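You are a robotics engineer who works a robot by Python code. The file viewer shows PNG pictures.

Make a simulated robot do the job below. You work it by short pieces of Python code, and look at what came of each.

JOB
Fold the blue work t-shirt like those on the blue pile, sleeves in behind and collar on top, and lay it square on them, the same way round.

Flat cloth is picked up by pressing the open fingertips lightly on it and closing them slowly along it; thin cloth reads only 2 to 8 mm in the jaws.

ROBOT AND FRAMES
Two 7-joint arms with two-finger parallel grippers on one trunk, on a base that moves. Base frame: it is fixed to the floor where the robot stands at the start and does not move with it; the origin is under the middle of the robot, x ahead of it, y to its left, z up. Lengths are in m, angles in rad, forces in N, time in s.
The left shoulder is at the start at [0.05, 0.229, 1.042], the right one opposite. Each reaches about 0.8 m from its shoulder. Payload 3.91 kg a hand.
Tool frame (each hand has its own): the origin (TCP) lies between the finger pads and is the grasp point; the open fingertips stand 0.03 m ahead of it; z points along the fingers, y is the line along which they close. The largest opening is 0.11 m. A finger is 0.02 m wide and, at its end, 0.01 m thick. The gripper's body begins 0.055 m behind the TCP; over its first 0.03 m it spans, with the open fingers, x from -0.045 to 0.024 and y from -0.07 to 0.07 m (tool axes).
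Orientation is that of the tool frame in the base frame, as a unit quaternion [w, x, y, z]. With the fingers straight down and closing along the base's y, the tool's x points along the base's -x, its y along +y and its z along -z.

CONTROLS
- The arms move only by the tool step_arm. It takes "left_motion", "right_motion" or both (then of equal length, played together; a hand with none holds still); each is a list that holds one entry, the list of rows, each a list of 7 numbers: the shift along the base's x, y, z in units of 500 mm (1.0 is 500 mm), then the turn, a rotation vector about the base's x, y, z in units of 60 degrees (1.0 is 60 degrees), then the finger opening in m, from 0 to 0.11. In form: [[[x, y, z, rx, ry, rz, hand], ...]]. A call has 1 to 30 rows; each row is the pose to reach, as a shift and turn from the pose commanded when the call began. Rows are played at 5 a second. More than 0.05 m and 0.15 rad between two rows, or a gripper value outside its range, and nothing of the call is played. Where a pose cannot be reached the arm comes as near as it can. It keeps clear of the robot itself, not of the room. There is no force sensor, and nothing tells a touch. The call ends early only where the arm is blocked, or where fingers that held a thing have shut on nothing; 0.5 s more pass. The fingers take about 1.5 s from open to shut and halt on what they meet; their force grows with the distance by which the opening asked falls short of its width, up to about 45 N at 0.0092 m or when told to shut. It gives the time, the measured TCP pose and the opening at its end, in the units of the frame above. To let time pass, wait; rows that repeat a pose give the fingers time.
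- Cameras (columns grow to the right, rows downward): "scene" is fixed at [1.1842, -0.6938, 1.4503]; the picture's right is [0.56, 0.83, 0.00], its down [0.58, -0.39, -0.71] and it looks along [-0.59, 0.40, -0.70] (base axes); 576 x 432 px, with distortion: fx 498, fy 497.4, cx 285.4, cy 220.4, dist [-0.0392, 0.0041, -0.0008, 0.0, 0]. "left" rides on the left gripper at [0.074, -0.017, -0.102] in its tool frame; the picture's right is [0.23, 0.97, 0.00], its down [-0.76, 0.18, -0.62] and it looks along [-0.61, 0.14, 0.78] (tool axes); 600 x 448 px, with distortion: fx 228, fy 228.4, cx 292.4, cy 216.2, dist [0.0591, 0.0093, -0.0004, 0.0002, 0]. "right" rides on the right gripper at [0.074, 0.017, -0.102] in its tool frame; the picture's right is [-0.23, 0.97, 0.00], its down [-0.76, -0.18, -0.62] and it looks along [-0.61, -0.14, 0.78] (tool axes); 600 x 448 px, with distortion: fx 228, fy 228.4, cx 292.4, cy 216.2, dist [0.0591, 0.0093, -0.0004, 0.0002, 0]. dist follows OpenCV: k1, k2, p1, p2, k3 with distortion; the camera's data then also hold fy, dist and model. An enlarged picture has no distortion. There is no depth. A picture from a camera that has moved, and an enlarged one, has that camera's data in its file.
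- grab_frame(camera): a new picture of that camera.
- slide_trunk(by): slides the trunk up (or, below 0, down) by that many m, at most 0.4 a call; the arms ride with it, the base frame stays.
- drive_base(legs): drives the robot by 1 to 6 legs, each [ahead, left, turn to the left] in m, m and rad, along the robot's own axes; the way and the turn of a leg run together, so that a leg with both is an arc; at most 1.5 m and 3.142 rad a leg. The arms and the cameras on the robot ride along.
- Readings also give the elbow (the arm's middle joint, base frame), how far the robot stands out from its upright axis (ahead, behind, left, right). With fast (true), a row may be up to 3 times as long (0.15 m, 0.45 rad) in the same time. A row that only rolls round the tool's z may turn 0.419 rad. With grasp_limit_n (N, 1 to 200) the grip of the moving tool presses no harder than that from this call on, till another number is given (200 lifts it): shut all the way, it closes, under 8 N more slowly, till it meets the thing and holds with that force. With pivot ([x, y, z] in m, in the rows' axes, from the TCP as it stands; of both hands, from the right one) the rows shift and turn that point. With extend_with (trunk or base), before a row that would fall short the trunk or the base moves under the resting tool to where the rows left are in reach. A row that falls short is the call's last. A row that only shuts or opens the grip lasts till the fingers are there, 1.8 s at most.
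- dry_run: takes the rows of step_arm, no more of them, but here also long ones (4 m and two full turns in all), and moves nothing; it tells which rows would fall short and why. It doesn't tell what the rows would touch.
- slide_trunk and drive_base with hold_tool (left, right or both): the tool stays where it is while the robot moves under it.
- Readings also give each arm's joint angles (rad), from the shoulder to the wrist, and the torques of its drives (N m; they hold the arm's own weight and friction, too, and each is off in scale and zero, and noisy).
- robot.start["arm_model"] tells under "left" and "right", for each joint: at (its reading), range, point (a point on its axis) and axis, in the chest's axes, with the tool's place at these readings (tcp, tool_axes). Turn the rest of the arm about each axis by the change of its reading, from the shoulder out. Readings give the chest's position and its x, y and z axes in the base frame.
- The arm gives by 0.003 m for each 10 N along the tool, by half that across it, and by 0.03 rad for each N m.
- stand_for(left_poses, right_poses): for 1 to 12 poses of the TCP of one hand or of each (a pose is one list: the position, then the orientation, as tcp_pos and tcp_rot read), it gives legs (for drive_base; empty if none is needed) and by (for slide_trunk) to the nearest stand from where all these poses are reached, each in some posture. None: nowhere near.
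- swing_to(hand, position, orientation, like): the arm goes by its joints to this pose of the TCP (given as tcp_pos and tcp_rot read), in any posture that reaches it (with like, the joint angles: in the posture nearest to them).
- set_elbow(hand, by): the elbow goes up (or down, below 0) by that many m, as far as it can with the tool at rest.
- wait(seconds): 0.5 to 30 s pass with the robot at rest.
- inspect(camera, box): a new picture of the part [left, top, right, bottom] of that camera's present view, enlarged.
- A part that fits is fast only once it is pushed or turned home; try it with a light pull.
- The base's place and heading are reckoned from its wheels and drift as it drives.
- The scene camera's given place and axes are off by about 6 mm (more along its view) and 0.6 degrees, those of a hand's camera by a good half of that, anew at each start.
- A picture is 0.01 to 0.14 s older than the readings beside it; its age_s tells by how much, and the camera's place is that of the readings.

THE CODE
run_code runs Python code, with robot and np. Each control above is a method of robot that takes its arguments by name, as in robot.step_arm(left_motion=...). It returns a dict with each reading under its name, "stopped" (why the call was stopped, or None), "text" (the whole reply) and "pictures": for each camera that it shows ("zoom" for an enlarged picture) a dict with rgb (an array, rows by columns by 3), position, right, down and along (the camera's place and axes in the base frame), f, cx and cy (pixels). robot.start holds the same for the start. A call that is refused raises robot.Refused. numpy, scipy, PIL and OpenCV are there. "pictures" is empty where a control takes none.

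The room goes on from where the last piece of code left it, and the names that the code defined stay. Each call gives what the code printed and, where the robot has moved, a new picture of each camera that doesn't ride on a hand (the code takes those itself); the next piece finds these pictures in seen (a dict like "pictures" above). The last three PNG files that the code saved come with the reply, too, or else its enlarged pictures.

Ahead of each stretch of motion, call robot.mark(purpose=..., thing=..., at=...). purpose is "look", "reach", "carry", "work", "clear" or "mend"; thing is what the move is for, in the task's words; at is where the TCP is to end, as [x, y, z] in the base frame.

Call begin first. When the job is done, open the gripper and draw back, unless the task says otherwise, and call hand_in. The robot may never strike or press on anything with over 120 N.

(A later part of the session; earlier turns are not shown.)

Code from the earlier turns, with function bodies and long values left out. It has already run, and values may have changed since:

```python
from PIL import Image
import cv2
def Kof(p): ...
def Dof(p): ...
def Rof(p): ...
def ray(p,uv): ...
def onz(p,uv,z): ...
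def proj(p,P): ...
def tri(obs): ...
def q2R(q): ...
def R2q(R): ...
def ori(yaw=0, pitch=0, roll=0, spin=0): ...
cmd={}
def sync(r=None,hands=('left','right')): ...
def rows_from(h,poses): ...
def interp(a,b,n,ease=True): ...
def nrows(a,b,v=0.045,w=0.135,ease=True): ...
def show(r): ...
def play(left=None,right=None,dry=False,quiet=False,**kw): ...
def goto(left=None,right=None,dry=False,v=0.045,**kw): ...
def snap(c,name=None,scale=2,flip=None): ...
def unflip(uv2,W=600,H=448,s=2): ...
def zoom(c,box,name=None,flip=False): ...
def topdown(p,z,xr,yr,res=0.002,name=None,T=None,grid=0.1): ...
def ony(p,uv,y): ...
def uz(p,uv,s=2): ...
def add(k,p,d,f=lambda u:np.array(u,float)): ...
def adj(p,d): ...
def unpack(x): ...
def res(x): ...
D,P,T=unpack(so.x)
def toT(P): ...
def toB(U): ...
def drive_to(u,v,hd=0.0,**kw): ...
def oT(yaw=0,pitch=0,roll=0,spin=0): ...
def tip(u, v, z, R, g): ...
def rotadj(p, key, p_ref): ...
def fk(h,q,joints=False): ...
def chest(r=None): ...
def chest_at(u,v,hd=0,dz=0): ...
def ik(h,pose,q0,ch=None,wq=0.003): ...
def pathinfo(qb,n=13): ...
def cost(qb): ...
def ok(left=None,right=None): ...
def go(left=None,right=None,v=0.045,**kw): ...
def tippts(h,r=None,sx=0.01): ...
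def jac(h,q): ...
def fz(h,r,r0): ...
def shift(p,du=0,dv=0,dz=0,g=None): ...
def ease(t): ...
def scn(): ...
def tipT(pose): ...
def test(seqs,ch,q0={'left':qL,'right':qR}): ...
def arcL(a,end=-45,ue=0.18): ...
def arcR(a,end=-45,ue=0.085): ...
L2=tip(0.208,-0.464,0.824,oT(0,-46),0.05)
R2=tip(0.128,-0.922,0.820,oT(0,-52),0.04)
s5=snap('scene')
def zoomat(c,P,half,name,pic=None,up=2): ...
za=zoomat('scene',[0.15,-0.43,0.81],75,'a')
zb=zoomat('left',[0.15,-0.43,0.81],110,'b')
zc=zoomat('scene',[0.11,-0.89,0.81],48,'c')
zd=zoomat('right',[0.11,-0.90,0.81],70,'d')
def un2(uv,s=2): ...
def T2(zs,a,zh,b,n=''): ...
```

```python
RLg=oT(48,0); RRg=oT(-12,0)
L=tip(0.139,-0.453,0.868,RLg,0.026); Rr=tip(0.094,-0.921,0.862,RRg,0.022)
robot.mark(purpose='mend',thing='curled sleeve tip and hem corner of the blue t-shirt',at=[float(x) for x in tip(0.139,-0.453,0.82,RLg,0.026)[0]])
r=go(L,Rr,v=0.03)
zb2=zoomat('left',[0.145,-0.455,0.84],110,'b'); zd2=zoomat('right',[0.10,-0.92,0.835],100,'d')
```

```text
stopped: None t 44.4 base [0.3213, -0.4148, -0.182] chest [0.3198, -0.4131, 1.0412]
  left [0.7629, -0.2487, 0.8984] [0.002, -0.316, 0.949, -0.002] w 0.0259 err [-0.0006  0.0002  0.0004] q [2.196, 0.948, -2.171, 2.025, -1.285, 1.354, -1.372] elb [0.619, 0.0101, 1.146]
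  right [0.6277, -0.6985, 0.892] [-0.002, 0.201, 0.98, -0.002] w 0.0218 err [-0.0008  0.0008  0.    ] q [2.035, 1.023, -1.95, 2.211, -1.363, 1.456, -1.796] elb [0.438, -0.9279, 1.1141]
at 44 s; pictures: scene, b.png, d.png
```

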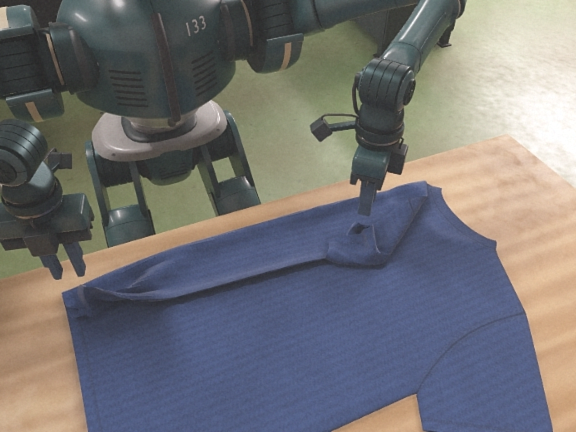

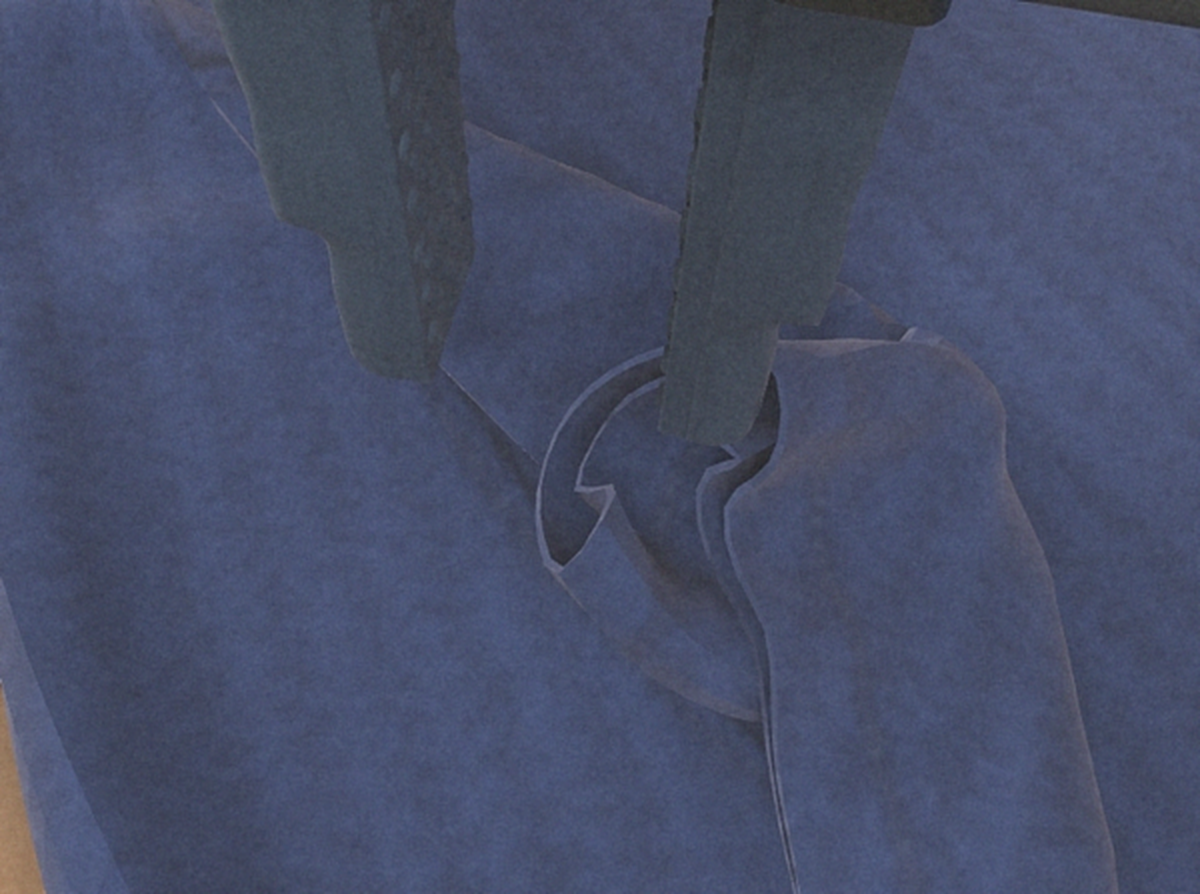

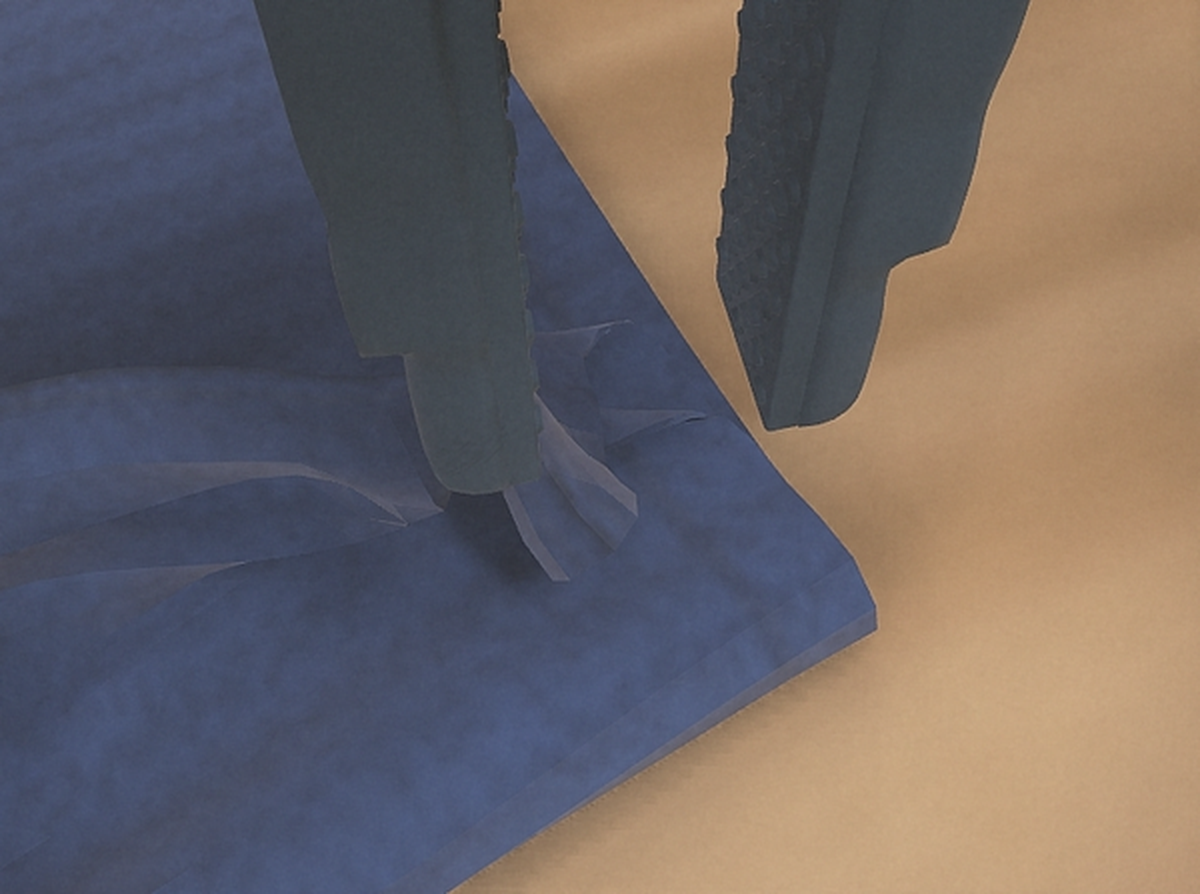

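```python
def TH2(z1,a,z2,b,n=''):
    X,e=tri([(z1,uz(z1,a)),(z2,uz(z2,b))]); print(n,toT(X).round(4),np.round(e[0],4)); return toT(X)
TH2(zb,(735,697),zb2,(556,570),'tip')
TH2(zb,(712,600),zb2,(611,487),'kink1')
TH2(zb,(688,602),zb2,(578,489),'kink2')
TH2(zb,(632,550),zb2,(590,390),'left wall?')
TH2(zb,(795,515),zb2,(730,505),'foot')
T2(za,(430,372),zb2,(556,570),'tip')
TH2(zd,(748,662),zd2,(553,580),'corner')
TH2(zd,(808,662),zd2,(612,550),'c2')
TH2(zd,(846,605),zd2,(637,515),'c3')
TH2(zd,(595,490),zd2,(405,525),'top')
TH2(zd,(886,181),zd2,(630,321),'z2')
def overlay(z,poses,name,flip=True):
    im=np.array(Image.fromarray(z['rgb']).resize((z['rgb'].shape[1]*2,z['rgb'].shape[0]*2),Image.LANCZOS))
    im=np.clip(im.astype(float)*1.4,0,255).astype('u1')
    for p,R,g in poses:
        for s in(1,-1):
            c4=[[0.01,s*g/2,0.03],[-0.01,s*g/2,0.03],[-0.01,s*(g/2+0.01),0.03],[0.01,s*(g/2+0.01),0.03]]
            uv=proj(z,p+R.apply(c4))*2+0.5; cv2.polylines(im,[uv.round().astype('i4')],True,(255,255,0),1)
    Image.fromarray(im).rotate(180 if flip else 0).save(name+'.png')
overlay(zb2,[cmd['left'],tip(0.139,-0.453,0.835,RLg,0.026)],'b'); overlay(zd2,[cmd['right'],tip(0.094,-0.921,0.825,RRg,0.022)],'d')
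```

```text
tip [ 0.1343 -0.4633  0.8279] 0.0007
kink1 [ 0.1467 -0.4567  0.8294] 0.0004
kink2 [ 0.144  -0.452   0.8224] 0.0004
left wall? [ 0.151  -0.4424  0.8316] 0.0
foot [ 0.1611 -0.4668  0.8271] 0.0007
tip [ 0.134  -0.4622  0.8289] 0.0007
corner [ 0.0896 -0.9111  0.8251] 0.0013
c2 [ 0.0887 -0.9179  0.8289] 0.0004
c3 [ 0.0923 -0.9231  0.8271] 0.0003
top [ 0.1076 -0.8978  0.8181] 0.0021
z2 [ 0.1305 -0.9404  0.8067] 0.0002
at 44 s; pictures: b.png, d.png
```

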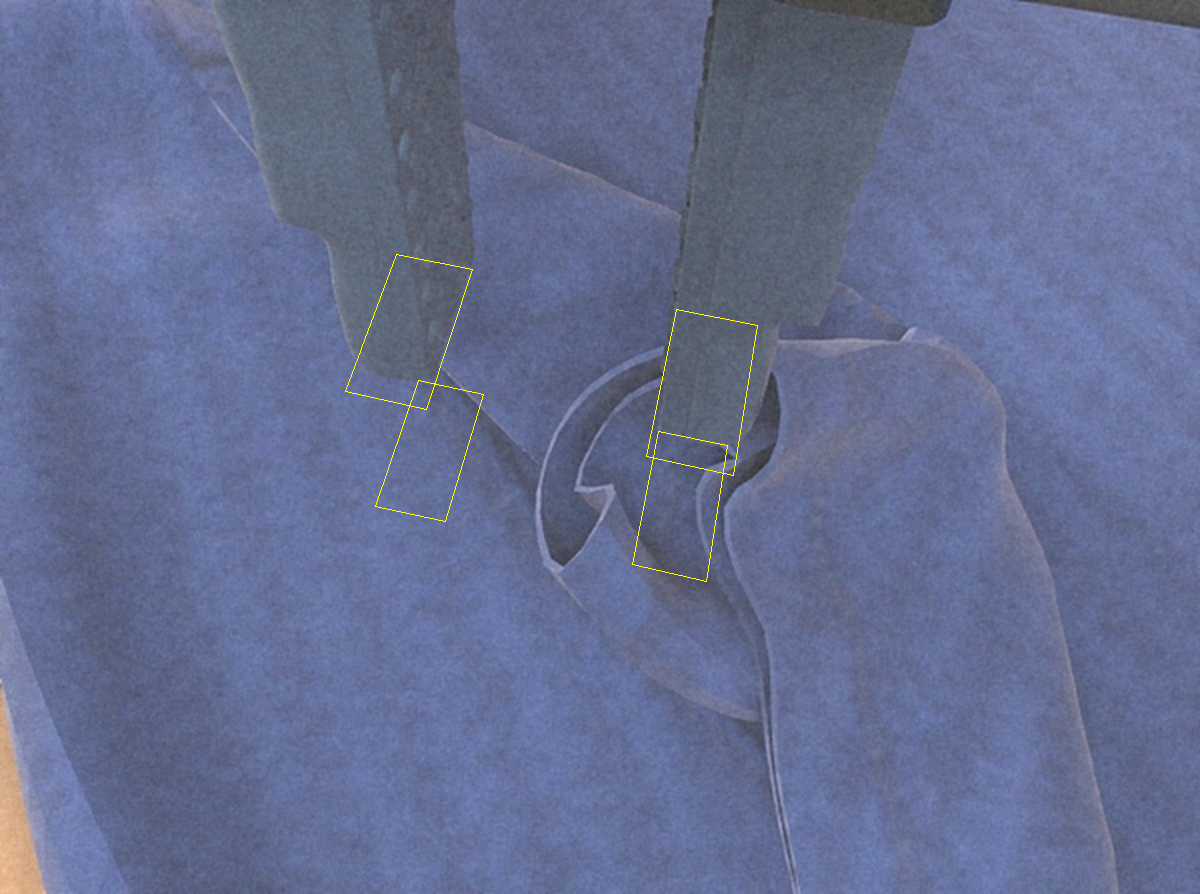

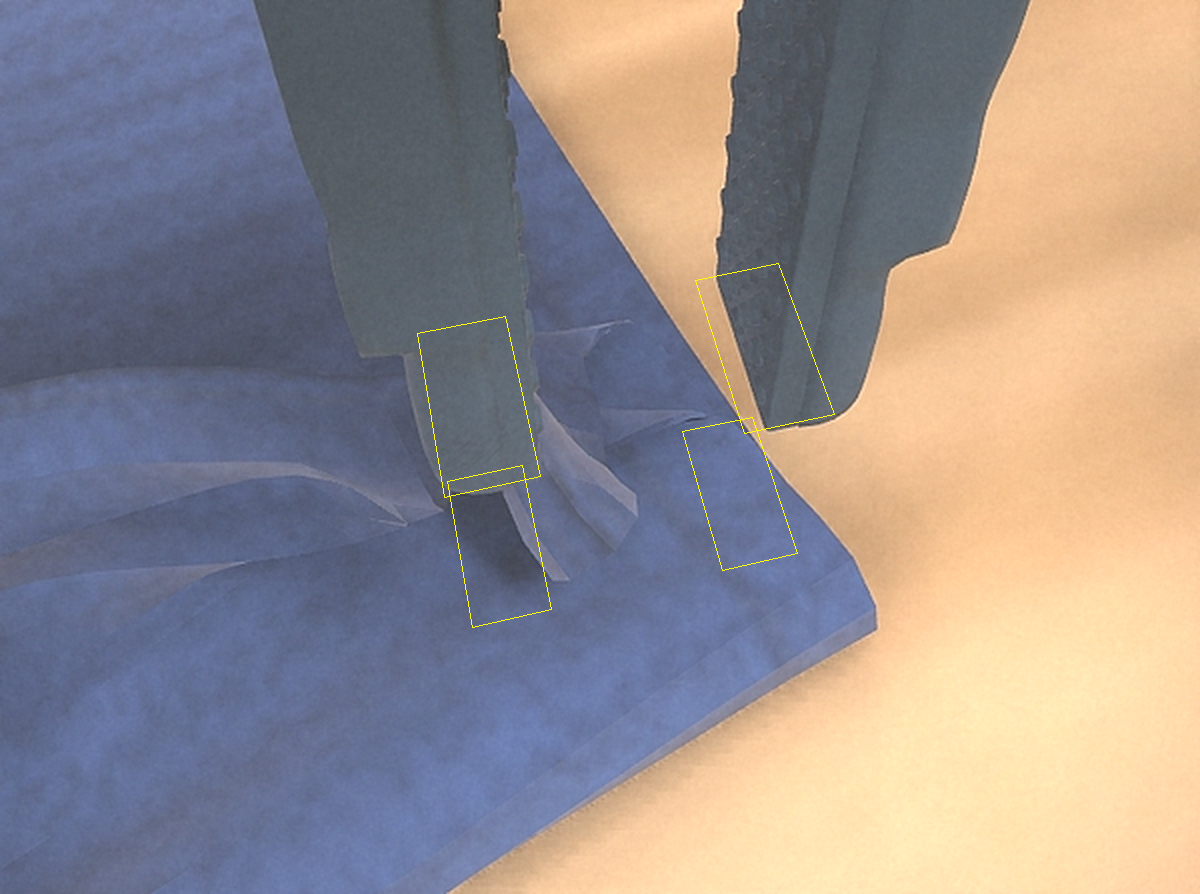

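```python
RRg=oT(-5,0)
L=tip(0.136,-0.4555,0.8125,RLg,0.026); Rr=tip(0.095,-0.916,0.8135,RRg,0.026)
L1=tip(0.136,-0.4555,0.85,RLg,0.026); R1=tip(0.095,-0.916,0.85,RRg,0.026)
Ls=interp(cmd['left'],L1,2)+interp(L1,L,4); Rs=interp(cmd['right'],R1,2)+interp(R1,Rr,4)
assert ok(Ls,Rs)
r=play(Ls,Rs)
zb3=zoomat('left',[0.14,-0.455,0.825],100,'b'); zd3=zoomat('right',[0.10,-0.917,0.825],100,'d')
```

```text
stopped: None t 46.0 base [0.3213, -0.4148, -0.182] chest [0.3199, -0.4131, 1.0417]
  left [0.7595, -0.2508, 0.843] [0.0, -0.317, 0.948, -0.001] w 0.0257 err [-0.0006  0.      0.0005] q [2.035, 0.953, -2.162, 2.047, -1.422, 1.272, -1.312] elb [0.632, 0.0081, 1.1181]
  right [0.6304, -0.694, 0.8434] [-0.003, 0.142, 0.99, -0.001] w 0.0259 err [-0.0001  0.0006 -0.0001] q [1.943, 0.991, -2.026, 2.215, -1.487, 1.344, -1.88] elb [0.4519, -0.9249, 1.1009]
at 47 s; pictures: scene, b.png, d.png
```

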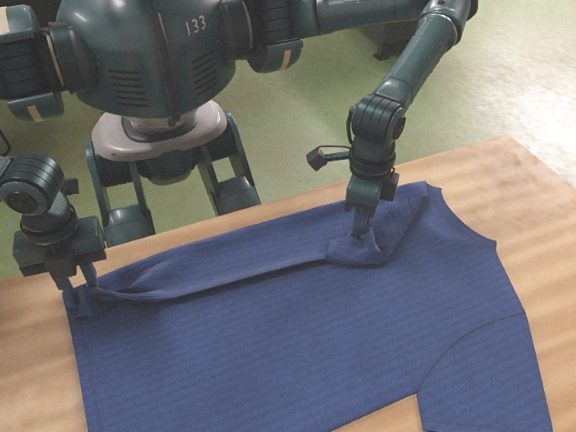

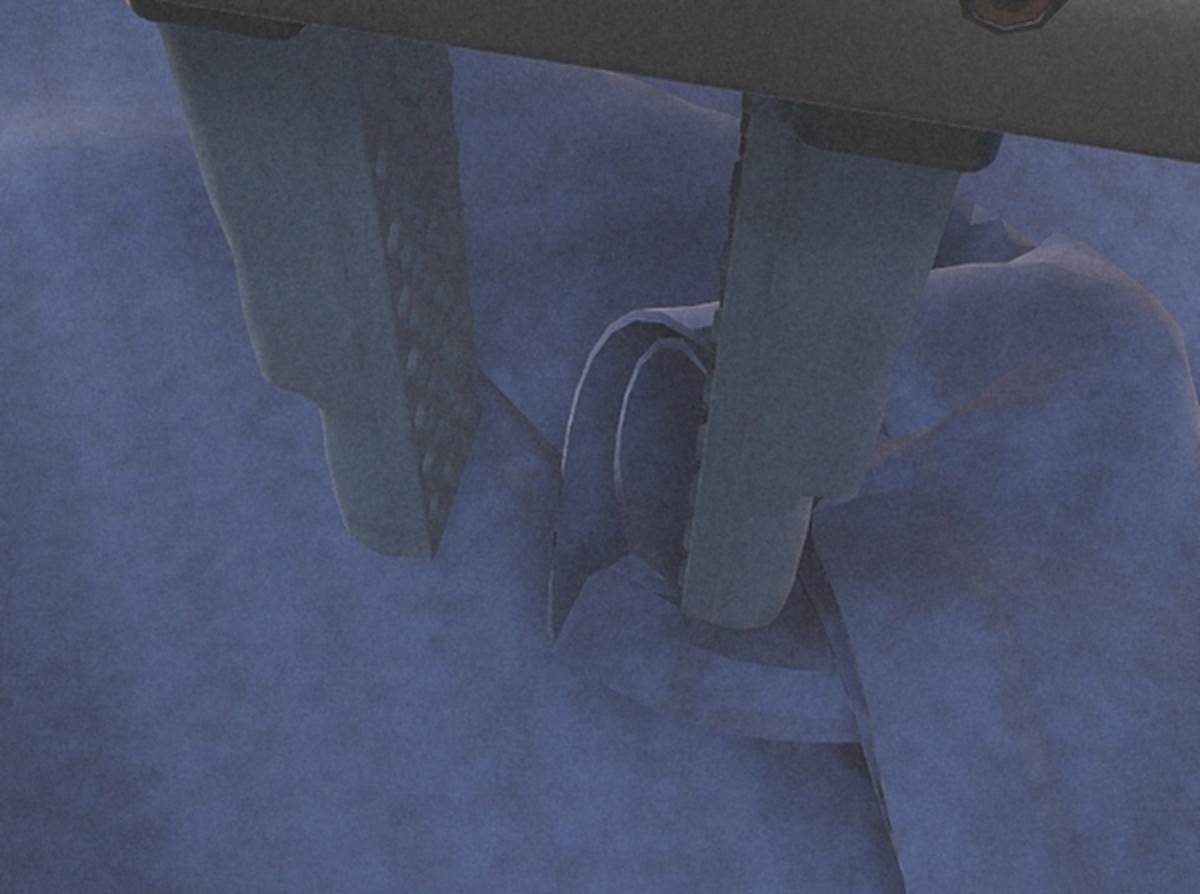

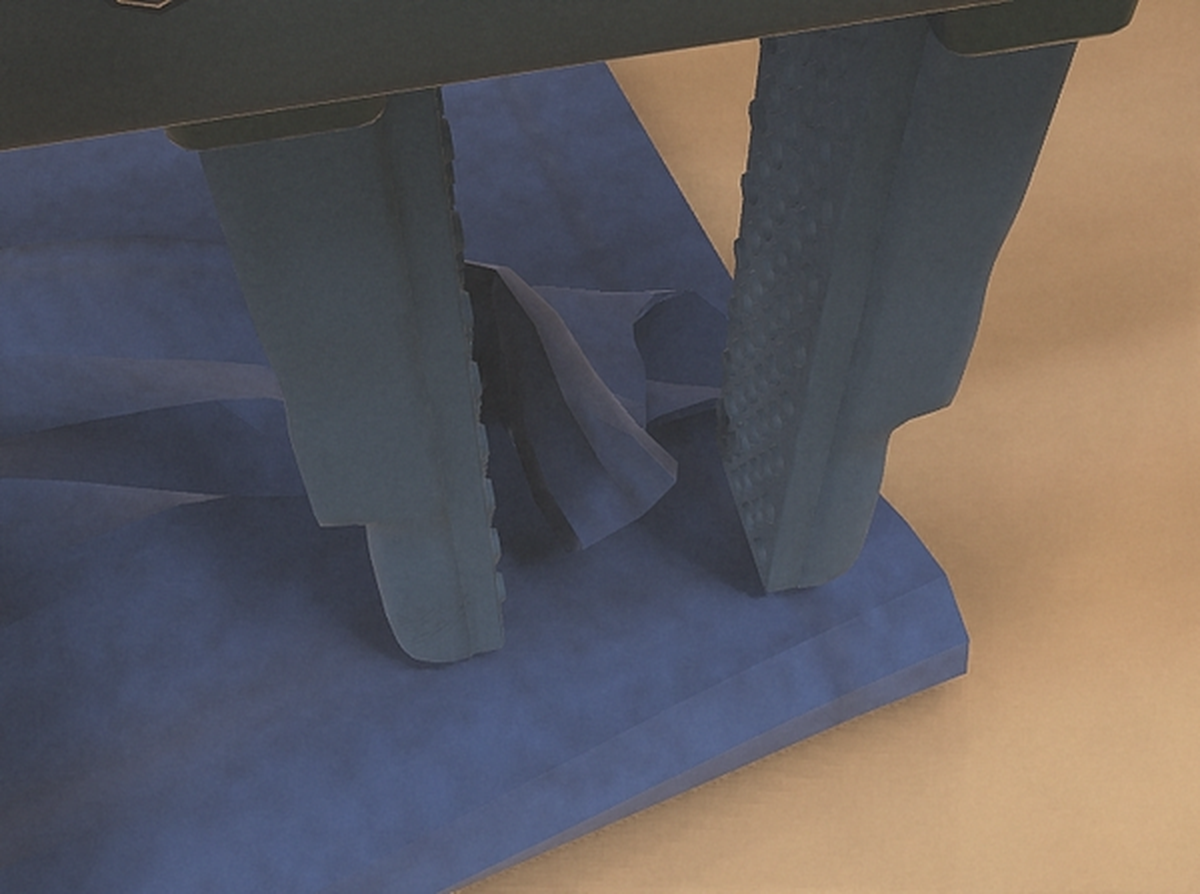

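```python
n=5
Ls=[shift(cmd['left'],g=0.026*(1-i/n)) for i in range(1,n+1)]
Rs=[shift(cmd['right'],dz=0.0015*min(1,i/2),g=0.026*(1-i/n)) for i in range(1,n+1)]
r=play(Ls+[Ls[-1]],Rs+[Rs[-1]])
assert min(r['left_gripper_width'],r['right_gripper_width'])>0.0012
L1=tip(0.13,-0.445,0.89,oT(20,0),0); R1=tip(0.085,-0.922,0.85,oT(10,0),0)
L2=tip(0.06,-0.432,0.975,oT(-35,0),0); R2=tip(0.045,-0.932,0.885,oT(45,0),0)
Ls=interp(cmd['left'],L1,5,False)+interp(L1,L2,9); Rs=interp(cmd['right'],R1,5,False)+interp(R1,R2,9)
assert ok(Ls,Rs)
r=play(Ls,Rs)
s5=snap('scene','s'); pl4=snap('left','l',flip=True); pr4=snap('right','r',flip=True)
```

```text
stopped: None t 58.1 base [0.3213, -0.4148, -0.182] chest [0.3198, -0.4131, 1.0417]
  left [0.7596, -0.2509, 0.8435] [0.0, -0.317, 0.948, -0.001] w 0.0012 err [-0.0005 -0.0001  0.001 ] q [2.035, 0.953, -2.162, 2.047, -1.422, 1.272, -1.312] elb [0.632, 0.0081, 1.1181]
  right [0.6302, -0.6942, 0.8449] [-0.002, 0.142, 0.99, -0.001] w 0.0024 err [-0.0003  0.0004 -0.0001] q [1.946, 0.993, -2.025, 2.215, -1.485, 1.347, -1.88] elb [0.4509, -0.925, 1.101]
Traceback (most recent call last):
  File "code34", line 6, in <module>
    assert min(r['left_gripper_width'],r['right_gripper_width'])>0.0012
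           ^^^^^^^^^^^^^^^^^^^^^^^^^^^^^^^^^^^^^^^^^^^^^^^^^^^^^^^^^^^^
AssertionError
at 58 s; pictures: scene
```

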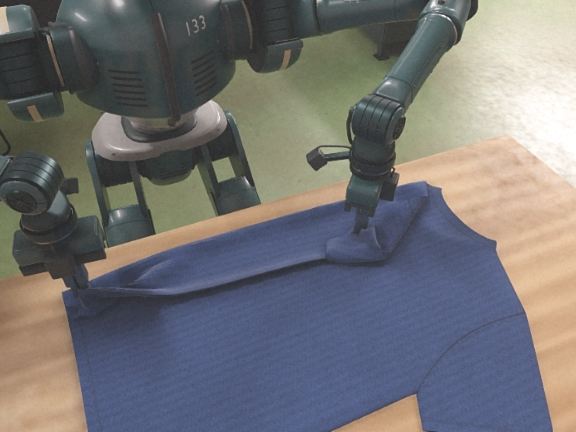

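```python
zb3=zoomat('left',[0.14,-0.455,0.825],70,'b'); za3=zoomat('scene',[0.14,-0.455,0.825],48,'a'); zd3=zoomat('right',[0.10,-0.917,0.825],70,'d')
```

```text
at 58 s; pictures: b.png, a.png, d.png
```

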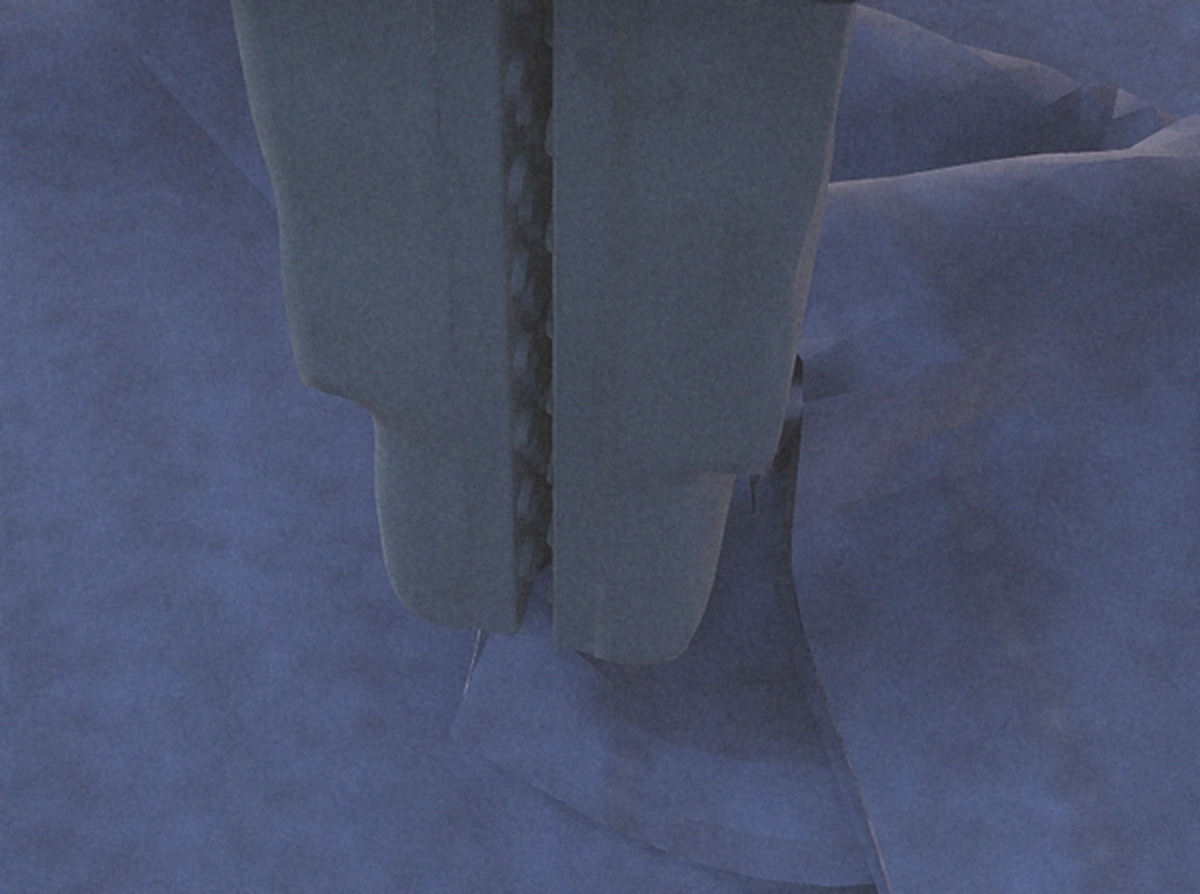

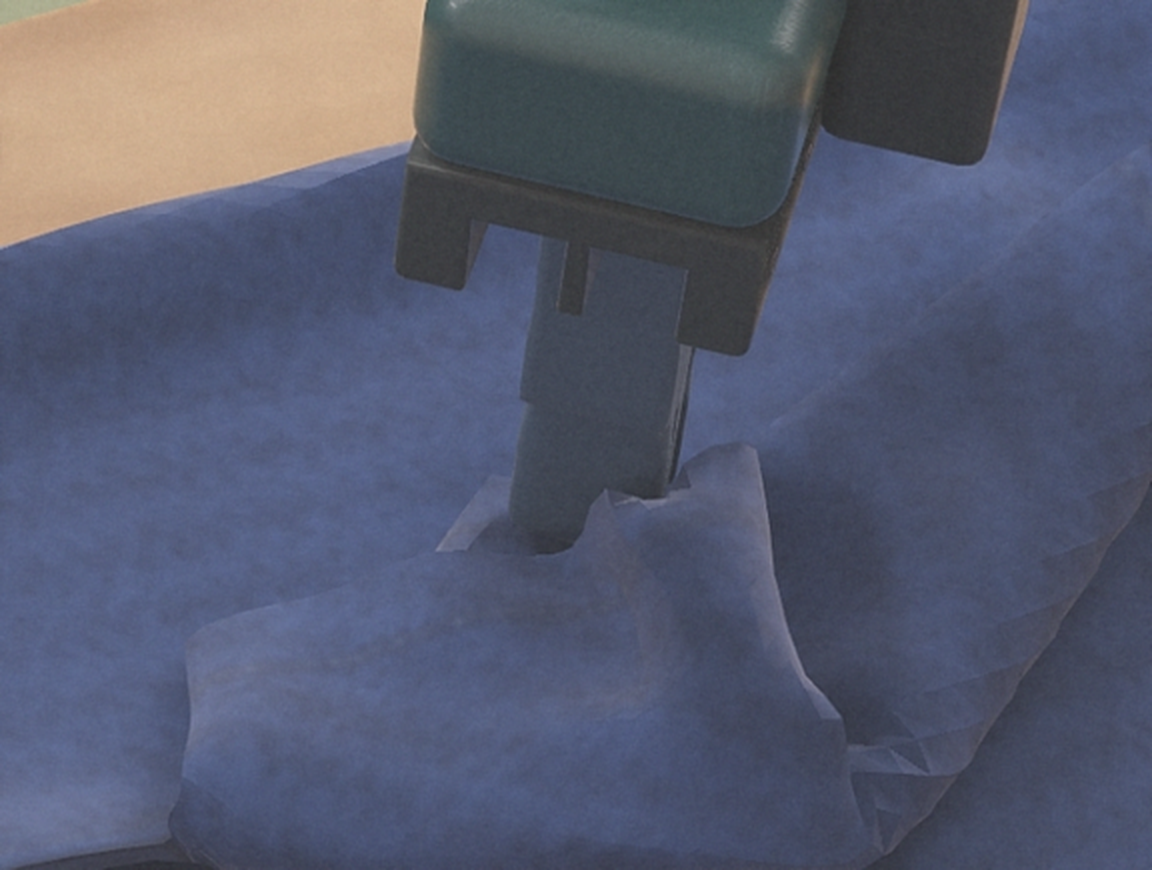

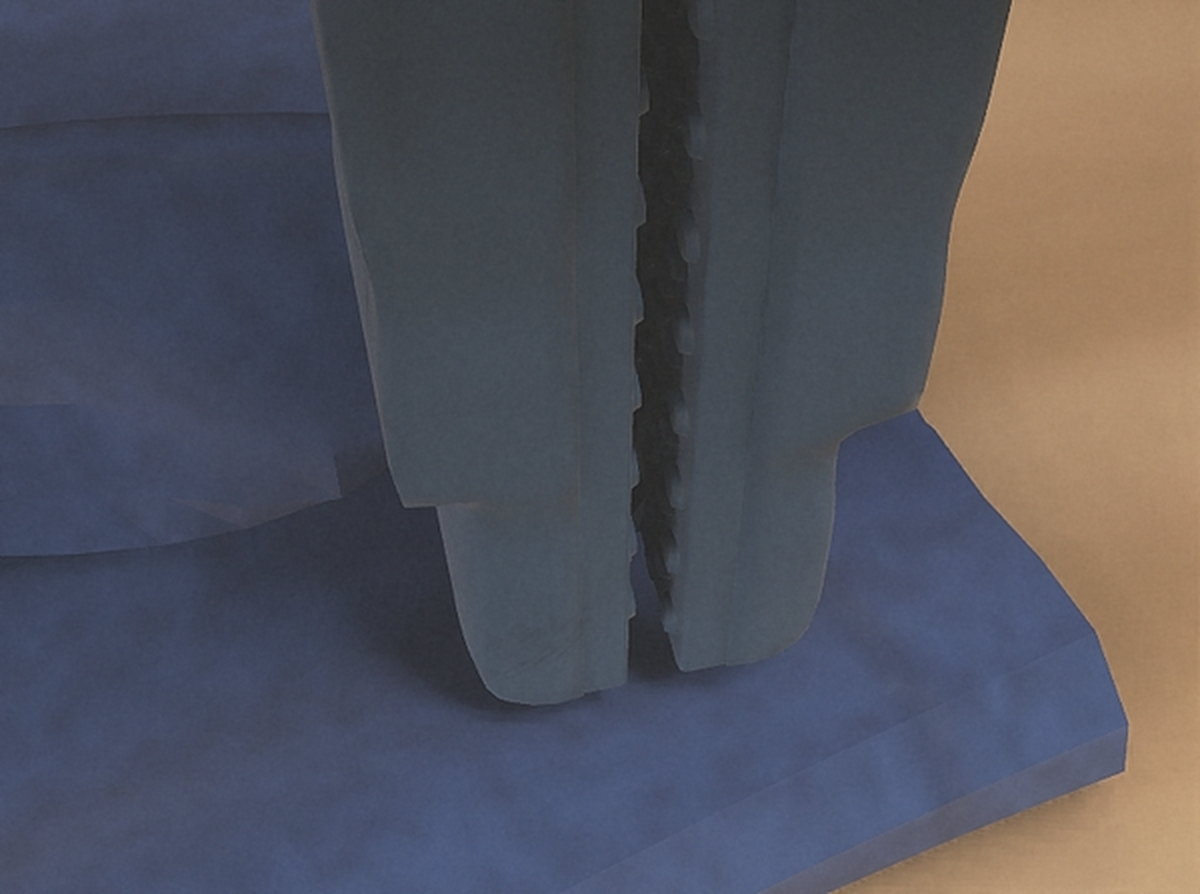

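```python
L1=tip(0.13,-0.445,0.89,oT(20,0),0); R1=tip(0.085,-0.922,0.85,oT(10,0),0)
L2=tip(0.06,-0.436,0.970,oT(-35,0),0); R2=tip(0.045,-0.932,0.885,oT(45,0),0)
Ls=interp(cmd['left'],L1,5,False)+interp(L1,L2,9); Rs=interp(cmd['right'],R1,5,False)+interp(R1,R2,9)
assert ok(Ls,Rs)
r=play(Ls,Rs)
s5=snap('scene','s'); pl4=snap('left','l',flip=True); pr4=snap('right','r',flip=True)
```

```text
stopped: None t 61.5 base [0.3213, -0.4148, -0.182] chest [0.3198, -0.413, 1.0418]
  left [0.6887, -0.2171, 1.0002] [0.0, 0.392, 0.92, -0.001] w 0.0 err [-0.0006 -0.0002  0.0002] q [2.327, 1.155, -1.869, 2.19, -1.098, 1.724, -2.731] elb [0.5692, 0.0531, 1.1351]
  right [0.578, -0.7003, 0.9147] [0.0, -0.292, 0.957, 0.0] w 0.0024 err [-0.0003  0.0003 -0.0003] q [2.091, 1.154, -1.878, 2.375, -1.306, 1.545, -2.737] elb [0.3989, -0.9419, 1.1081]
at 62 s; pictures: scene, s.png, l.png, r.png
```

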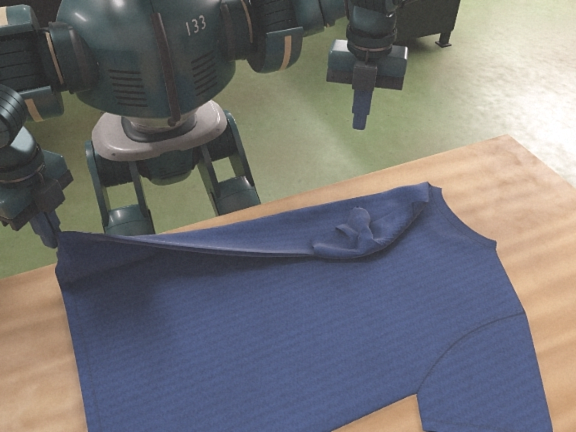

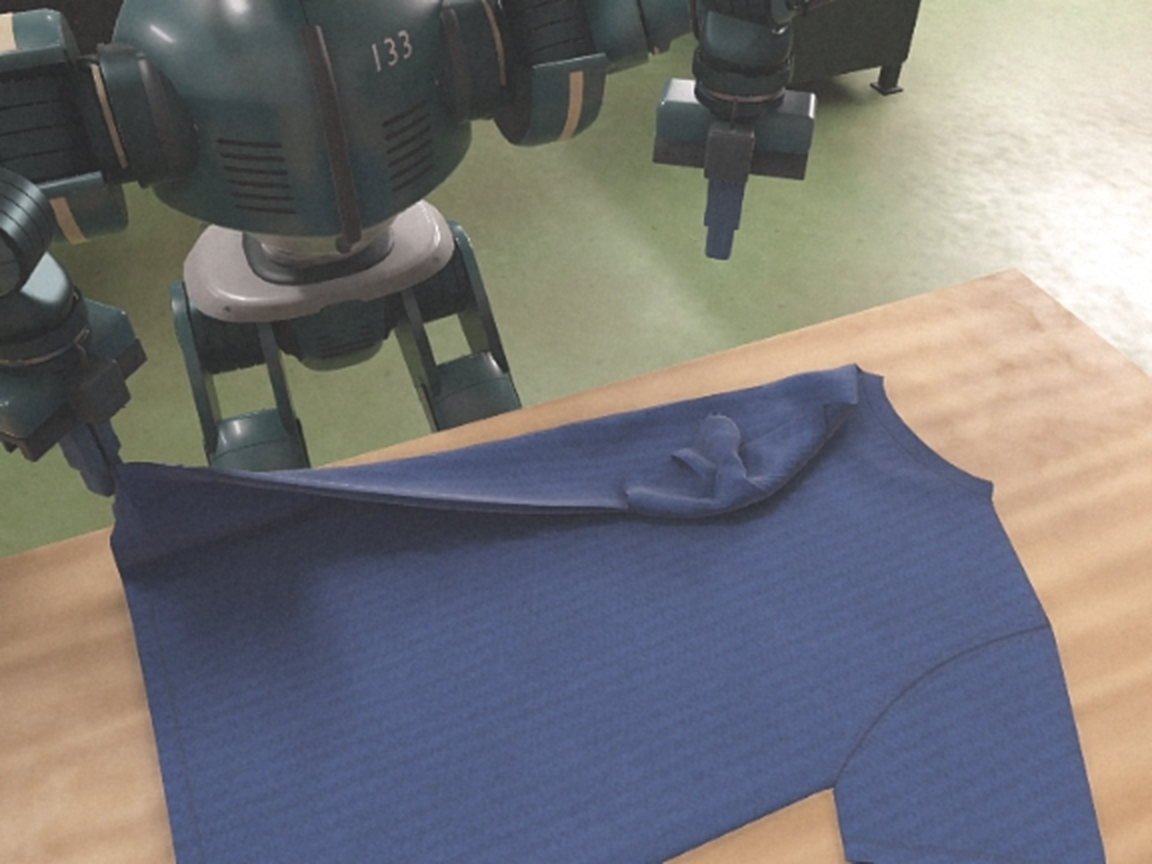

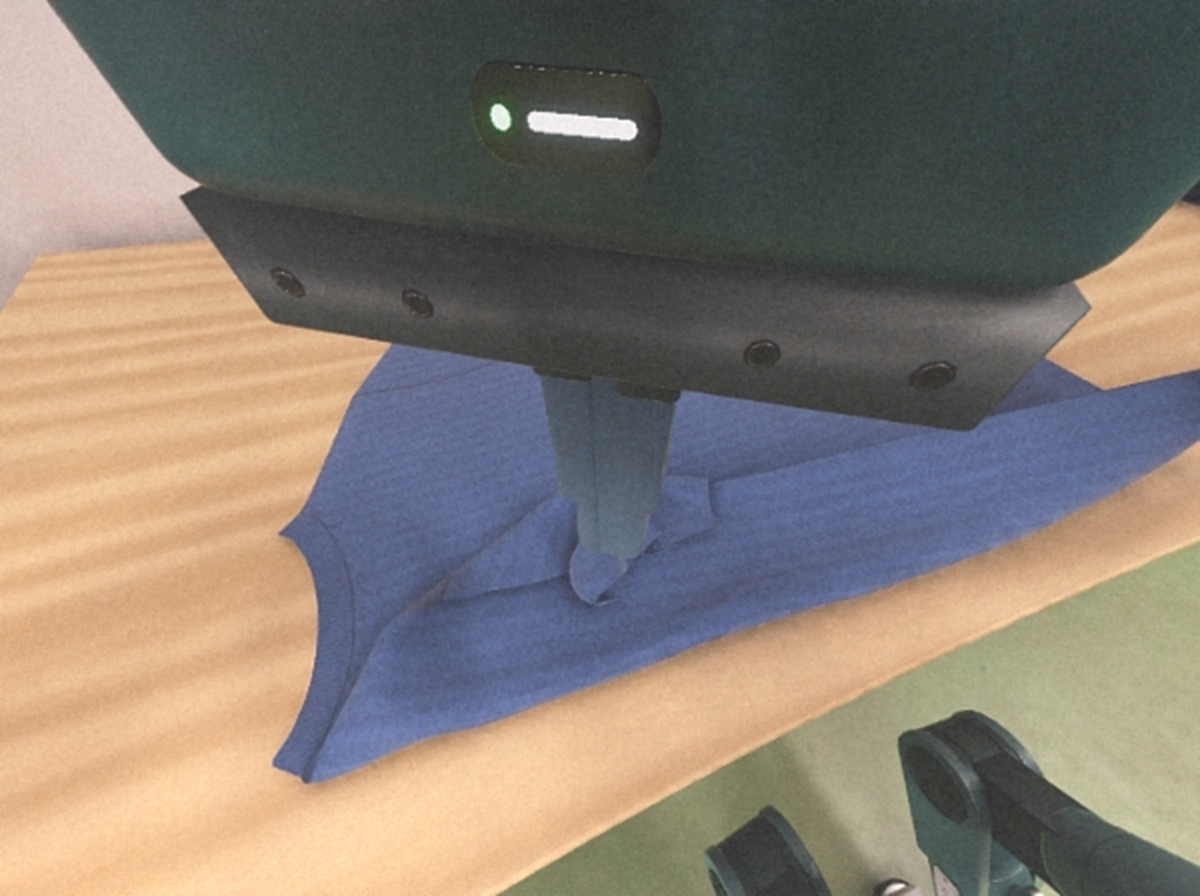

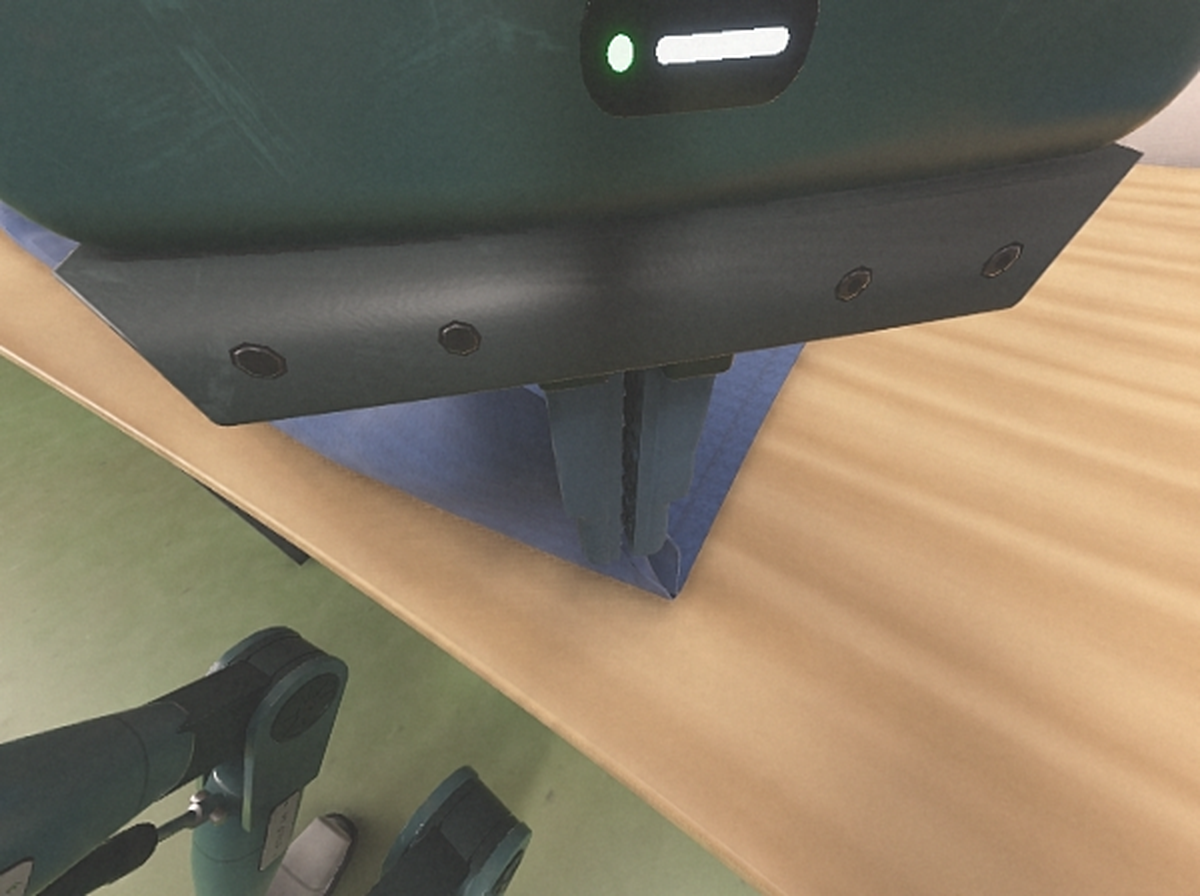

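```python
za=zoomat('scene',[0.14,-0.45,0.82],60,'a'); zb=zoomat('left',[0.13,-0.44,0.82],80,'b')
```

```text
at 62 s; pictures: a.png, b.png
```

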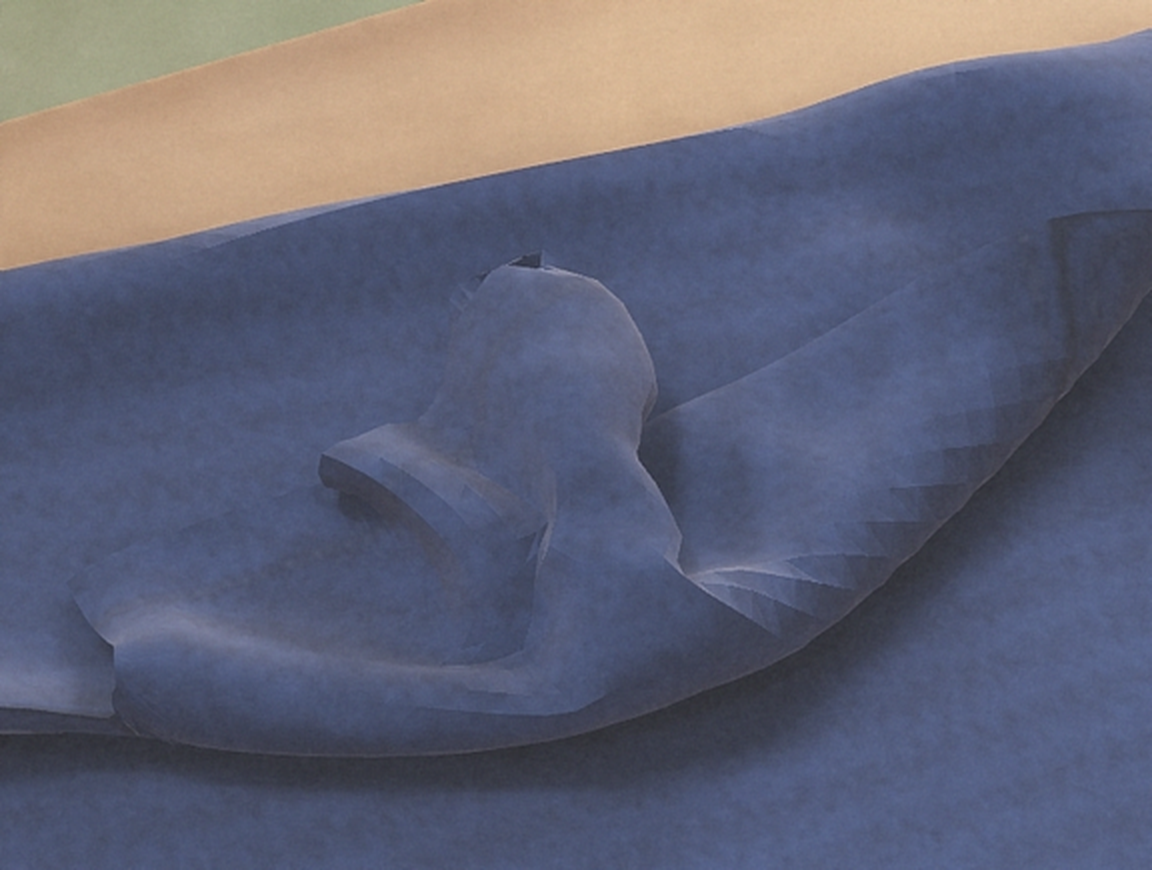

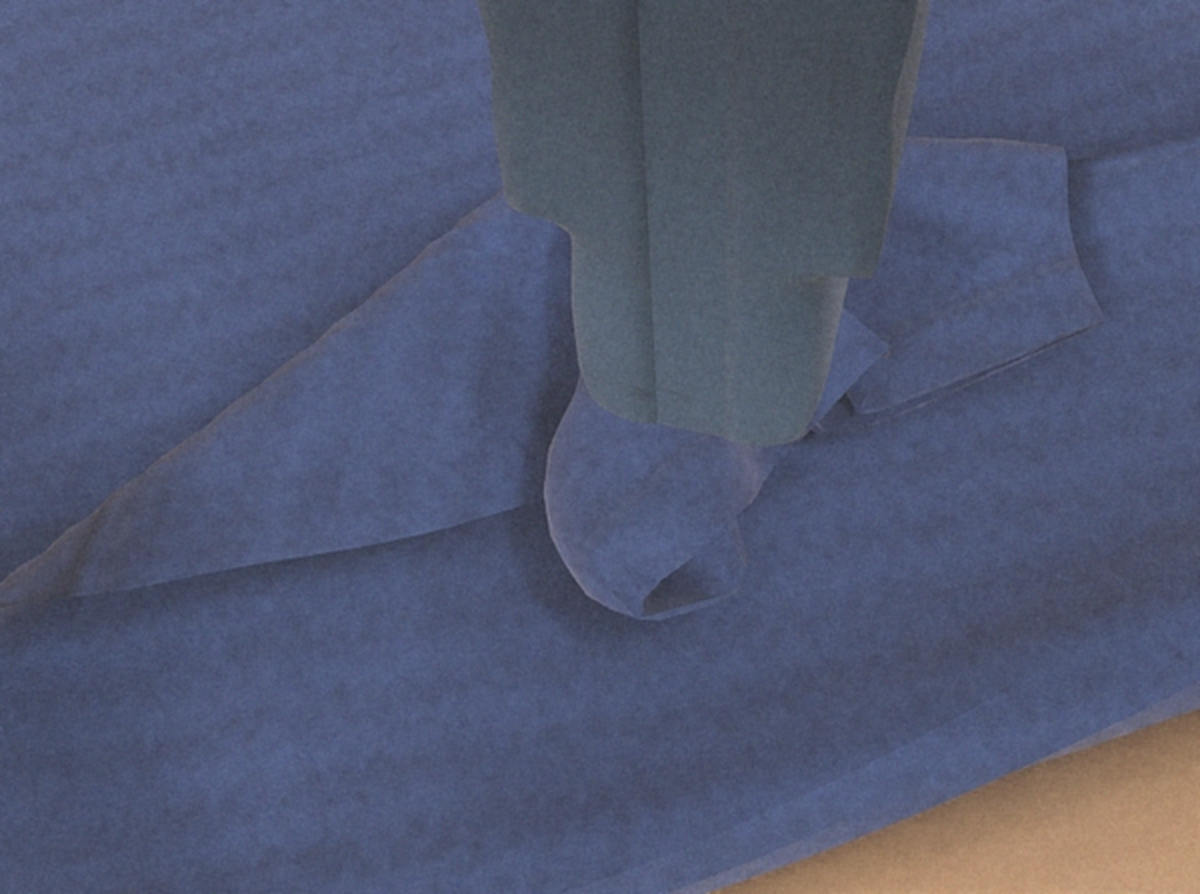

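```python
a1=T2(za,(541,255),zb,(645,615),'tip a')
T2(za,(487,275),zb,(732,596),'tip b')
T2(za,(70,590),zb,(1102,320),'low corner')
T2(za,(322,455),zb,(888,345),'pleat')
T2(za,(1052,218),zb,(70,598),'shoulder')
RLg=oT(85,0)
L=tip(a1[0]+0.012,a1[1],0.875,RLg,0.04)
robot.mark(purpose='mend',thing='sleeve tip of the blue t-shirt',at=[float(x) for x in tip(a1[0]+0.012,a1[1],0.813,RLg,0.04)[0]])
r=go(L)
zb2=zoomat('left',[a1[0]+0.012,a1[1],0.83],110,'b')
```

```text
tip a [ 0.0968 -0.4362  0.824 ] 0.0021
tip b [ 0.0958 -0.4493  0.8232] 0.0041
low corner [ 0.1252 -0.5443  0.8067] 0.0005
pleat [ 0.1274 -0.4966  0.8242] 0.0009
shoulder [ 0.1321 -0.3487  0.8303] 0.0026
stopped: None t 66.2 base [0.3213, -0.4148, -0.182] chest [0.3198, -0.4131, 1.0413]
  left [0.7362, -0.2265, 0.9048] [-0.002, -0.6, 0.8, 0.002] w 0.0401 err [-0.0009  0.0001 -0.0002] q [2.229, 1.066, -2.152, 2.129, -1.304, 1.428, -0.716] elb [0.596, 0.0361, 1.133]
  right [0.5781, -0.7003, 0.9146] [0.0, -0.292, 0.957, 0.0] w 0.0024 err [-0.0002  0.0003 -0.0004] q [2.091, 1.154, -1.878, 2.375, -1.304, 1.545, -2.737] elb [0.3992, -0.942, 1.1073]
at 66 s; pictures: scene, b.png
```

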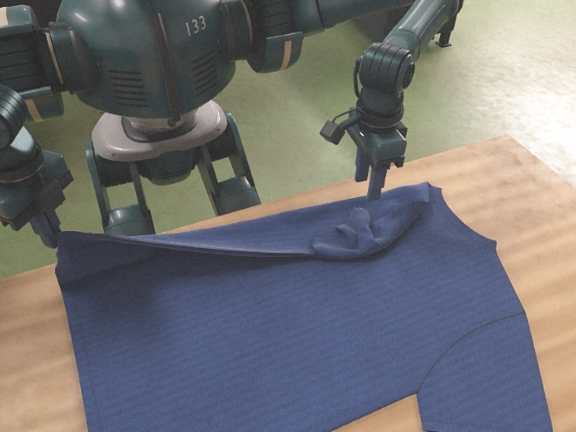

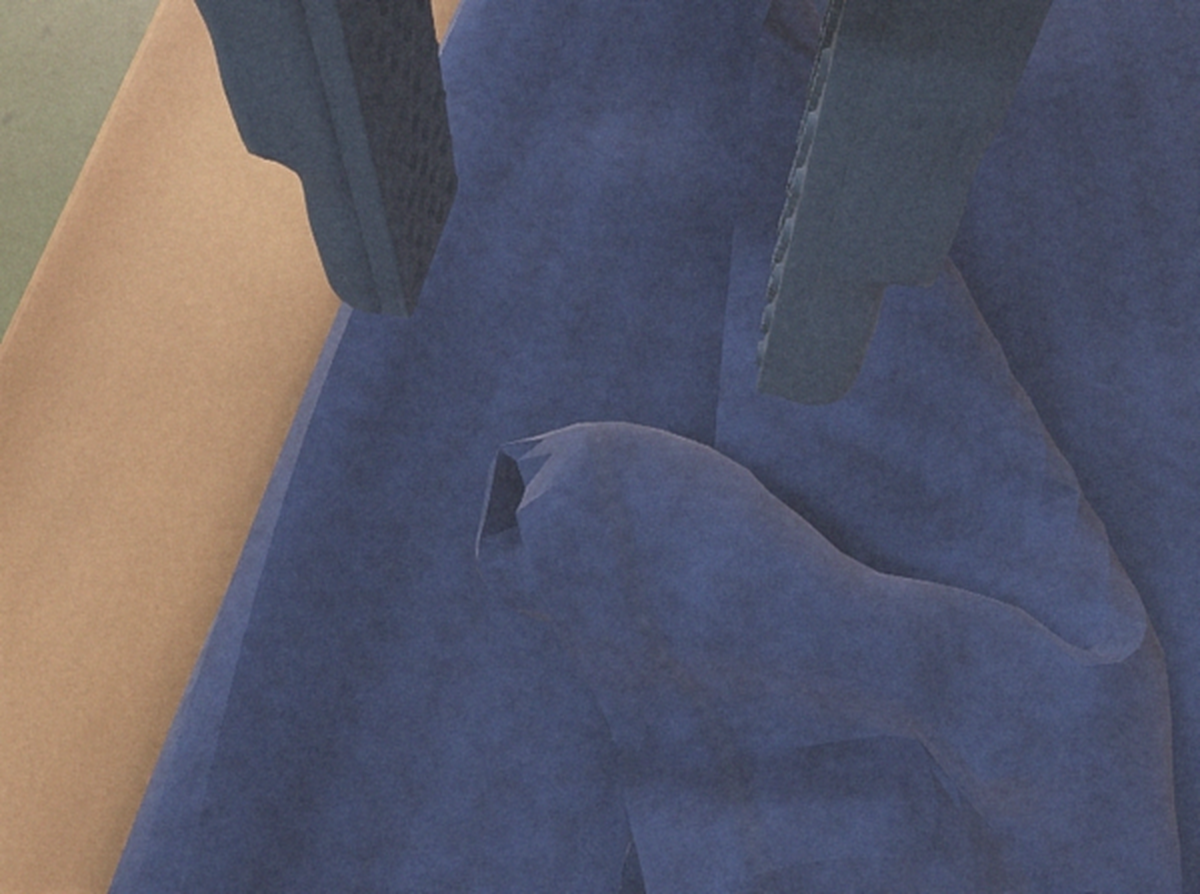

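```python
t1=TH2(zb,(645,615),zb2,(500,452),'tip'); TH2(zb,(732,596),zb2,(477,555),'tip b'); TH2(zb,(695,557),zb2,(520,515),'upper ply')
L=tip(0.107,-0.440,0.808,RLg,0.04)
overlay(zb2,[tip(0.107,-0.440,0.826,RLg,0.04),L],'a')
```

```text
tip [ 0.0942 -0.4373  0.8282] 0.0003
tip b [ 0.0933 -0.4521  0.8253] 0.0005
upper ply [ 0.0992 -0.4479  0.832 ] 0.0005
at 66 s; pictures: a.png
```

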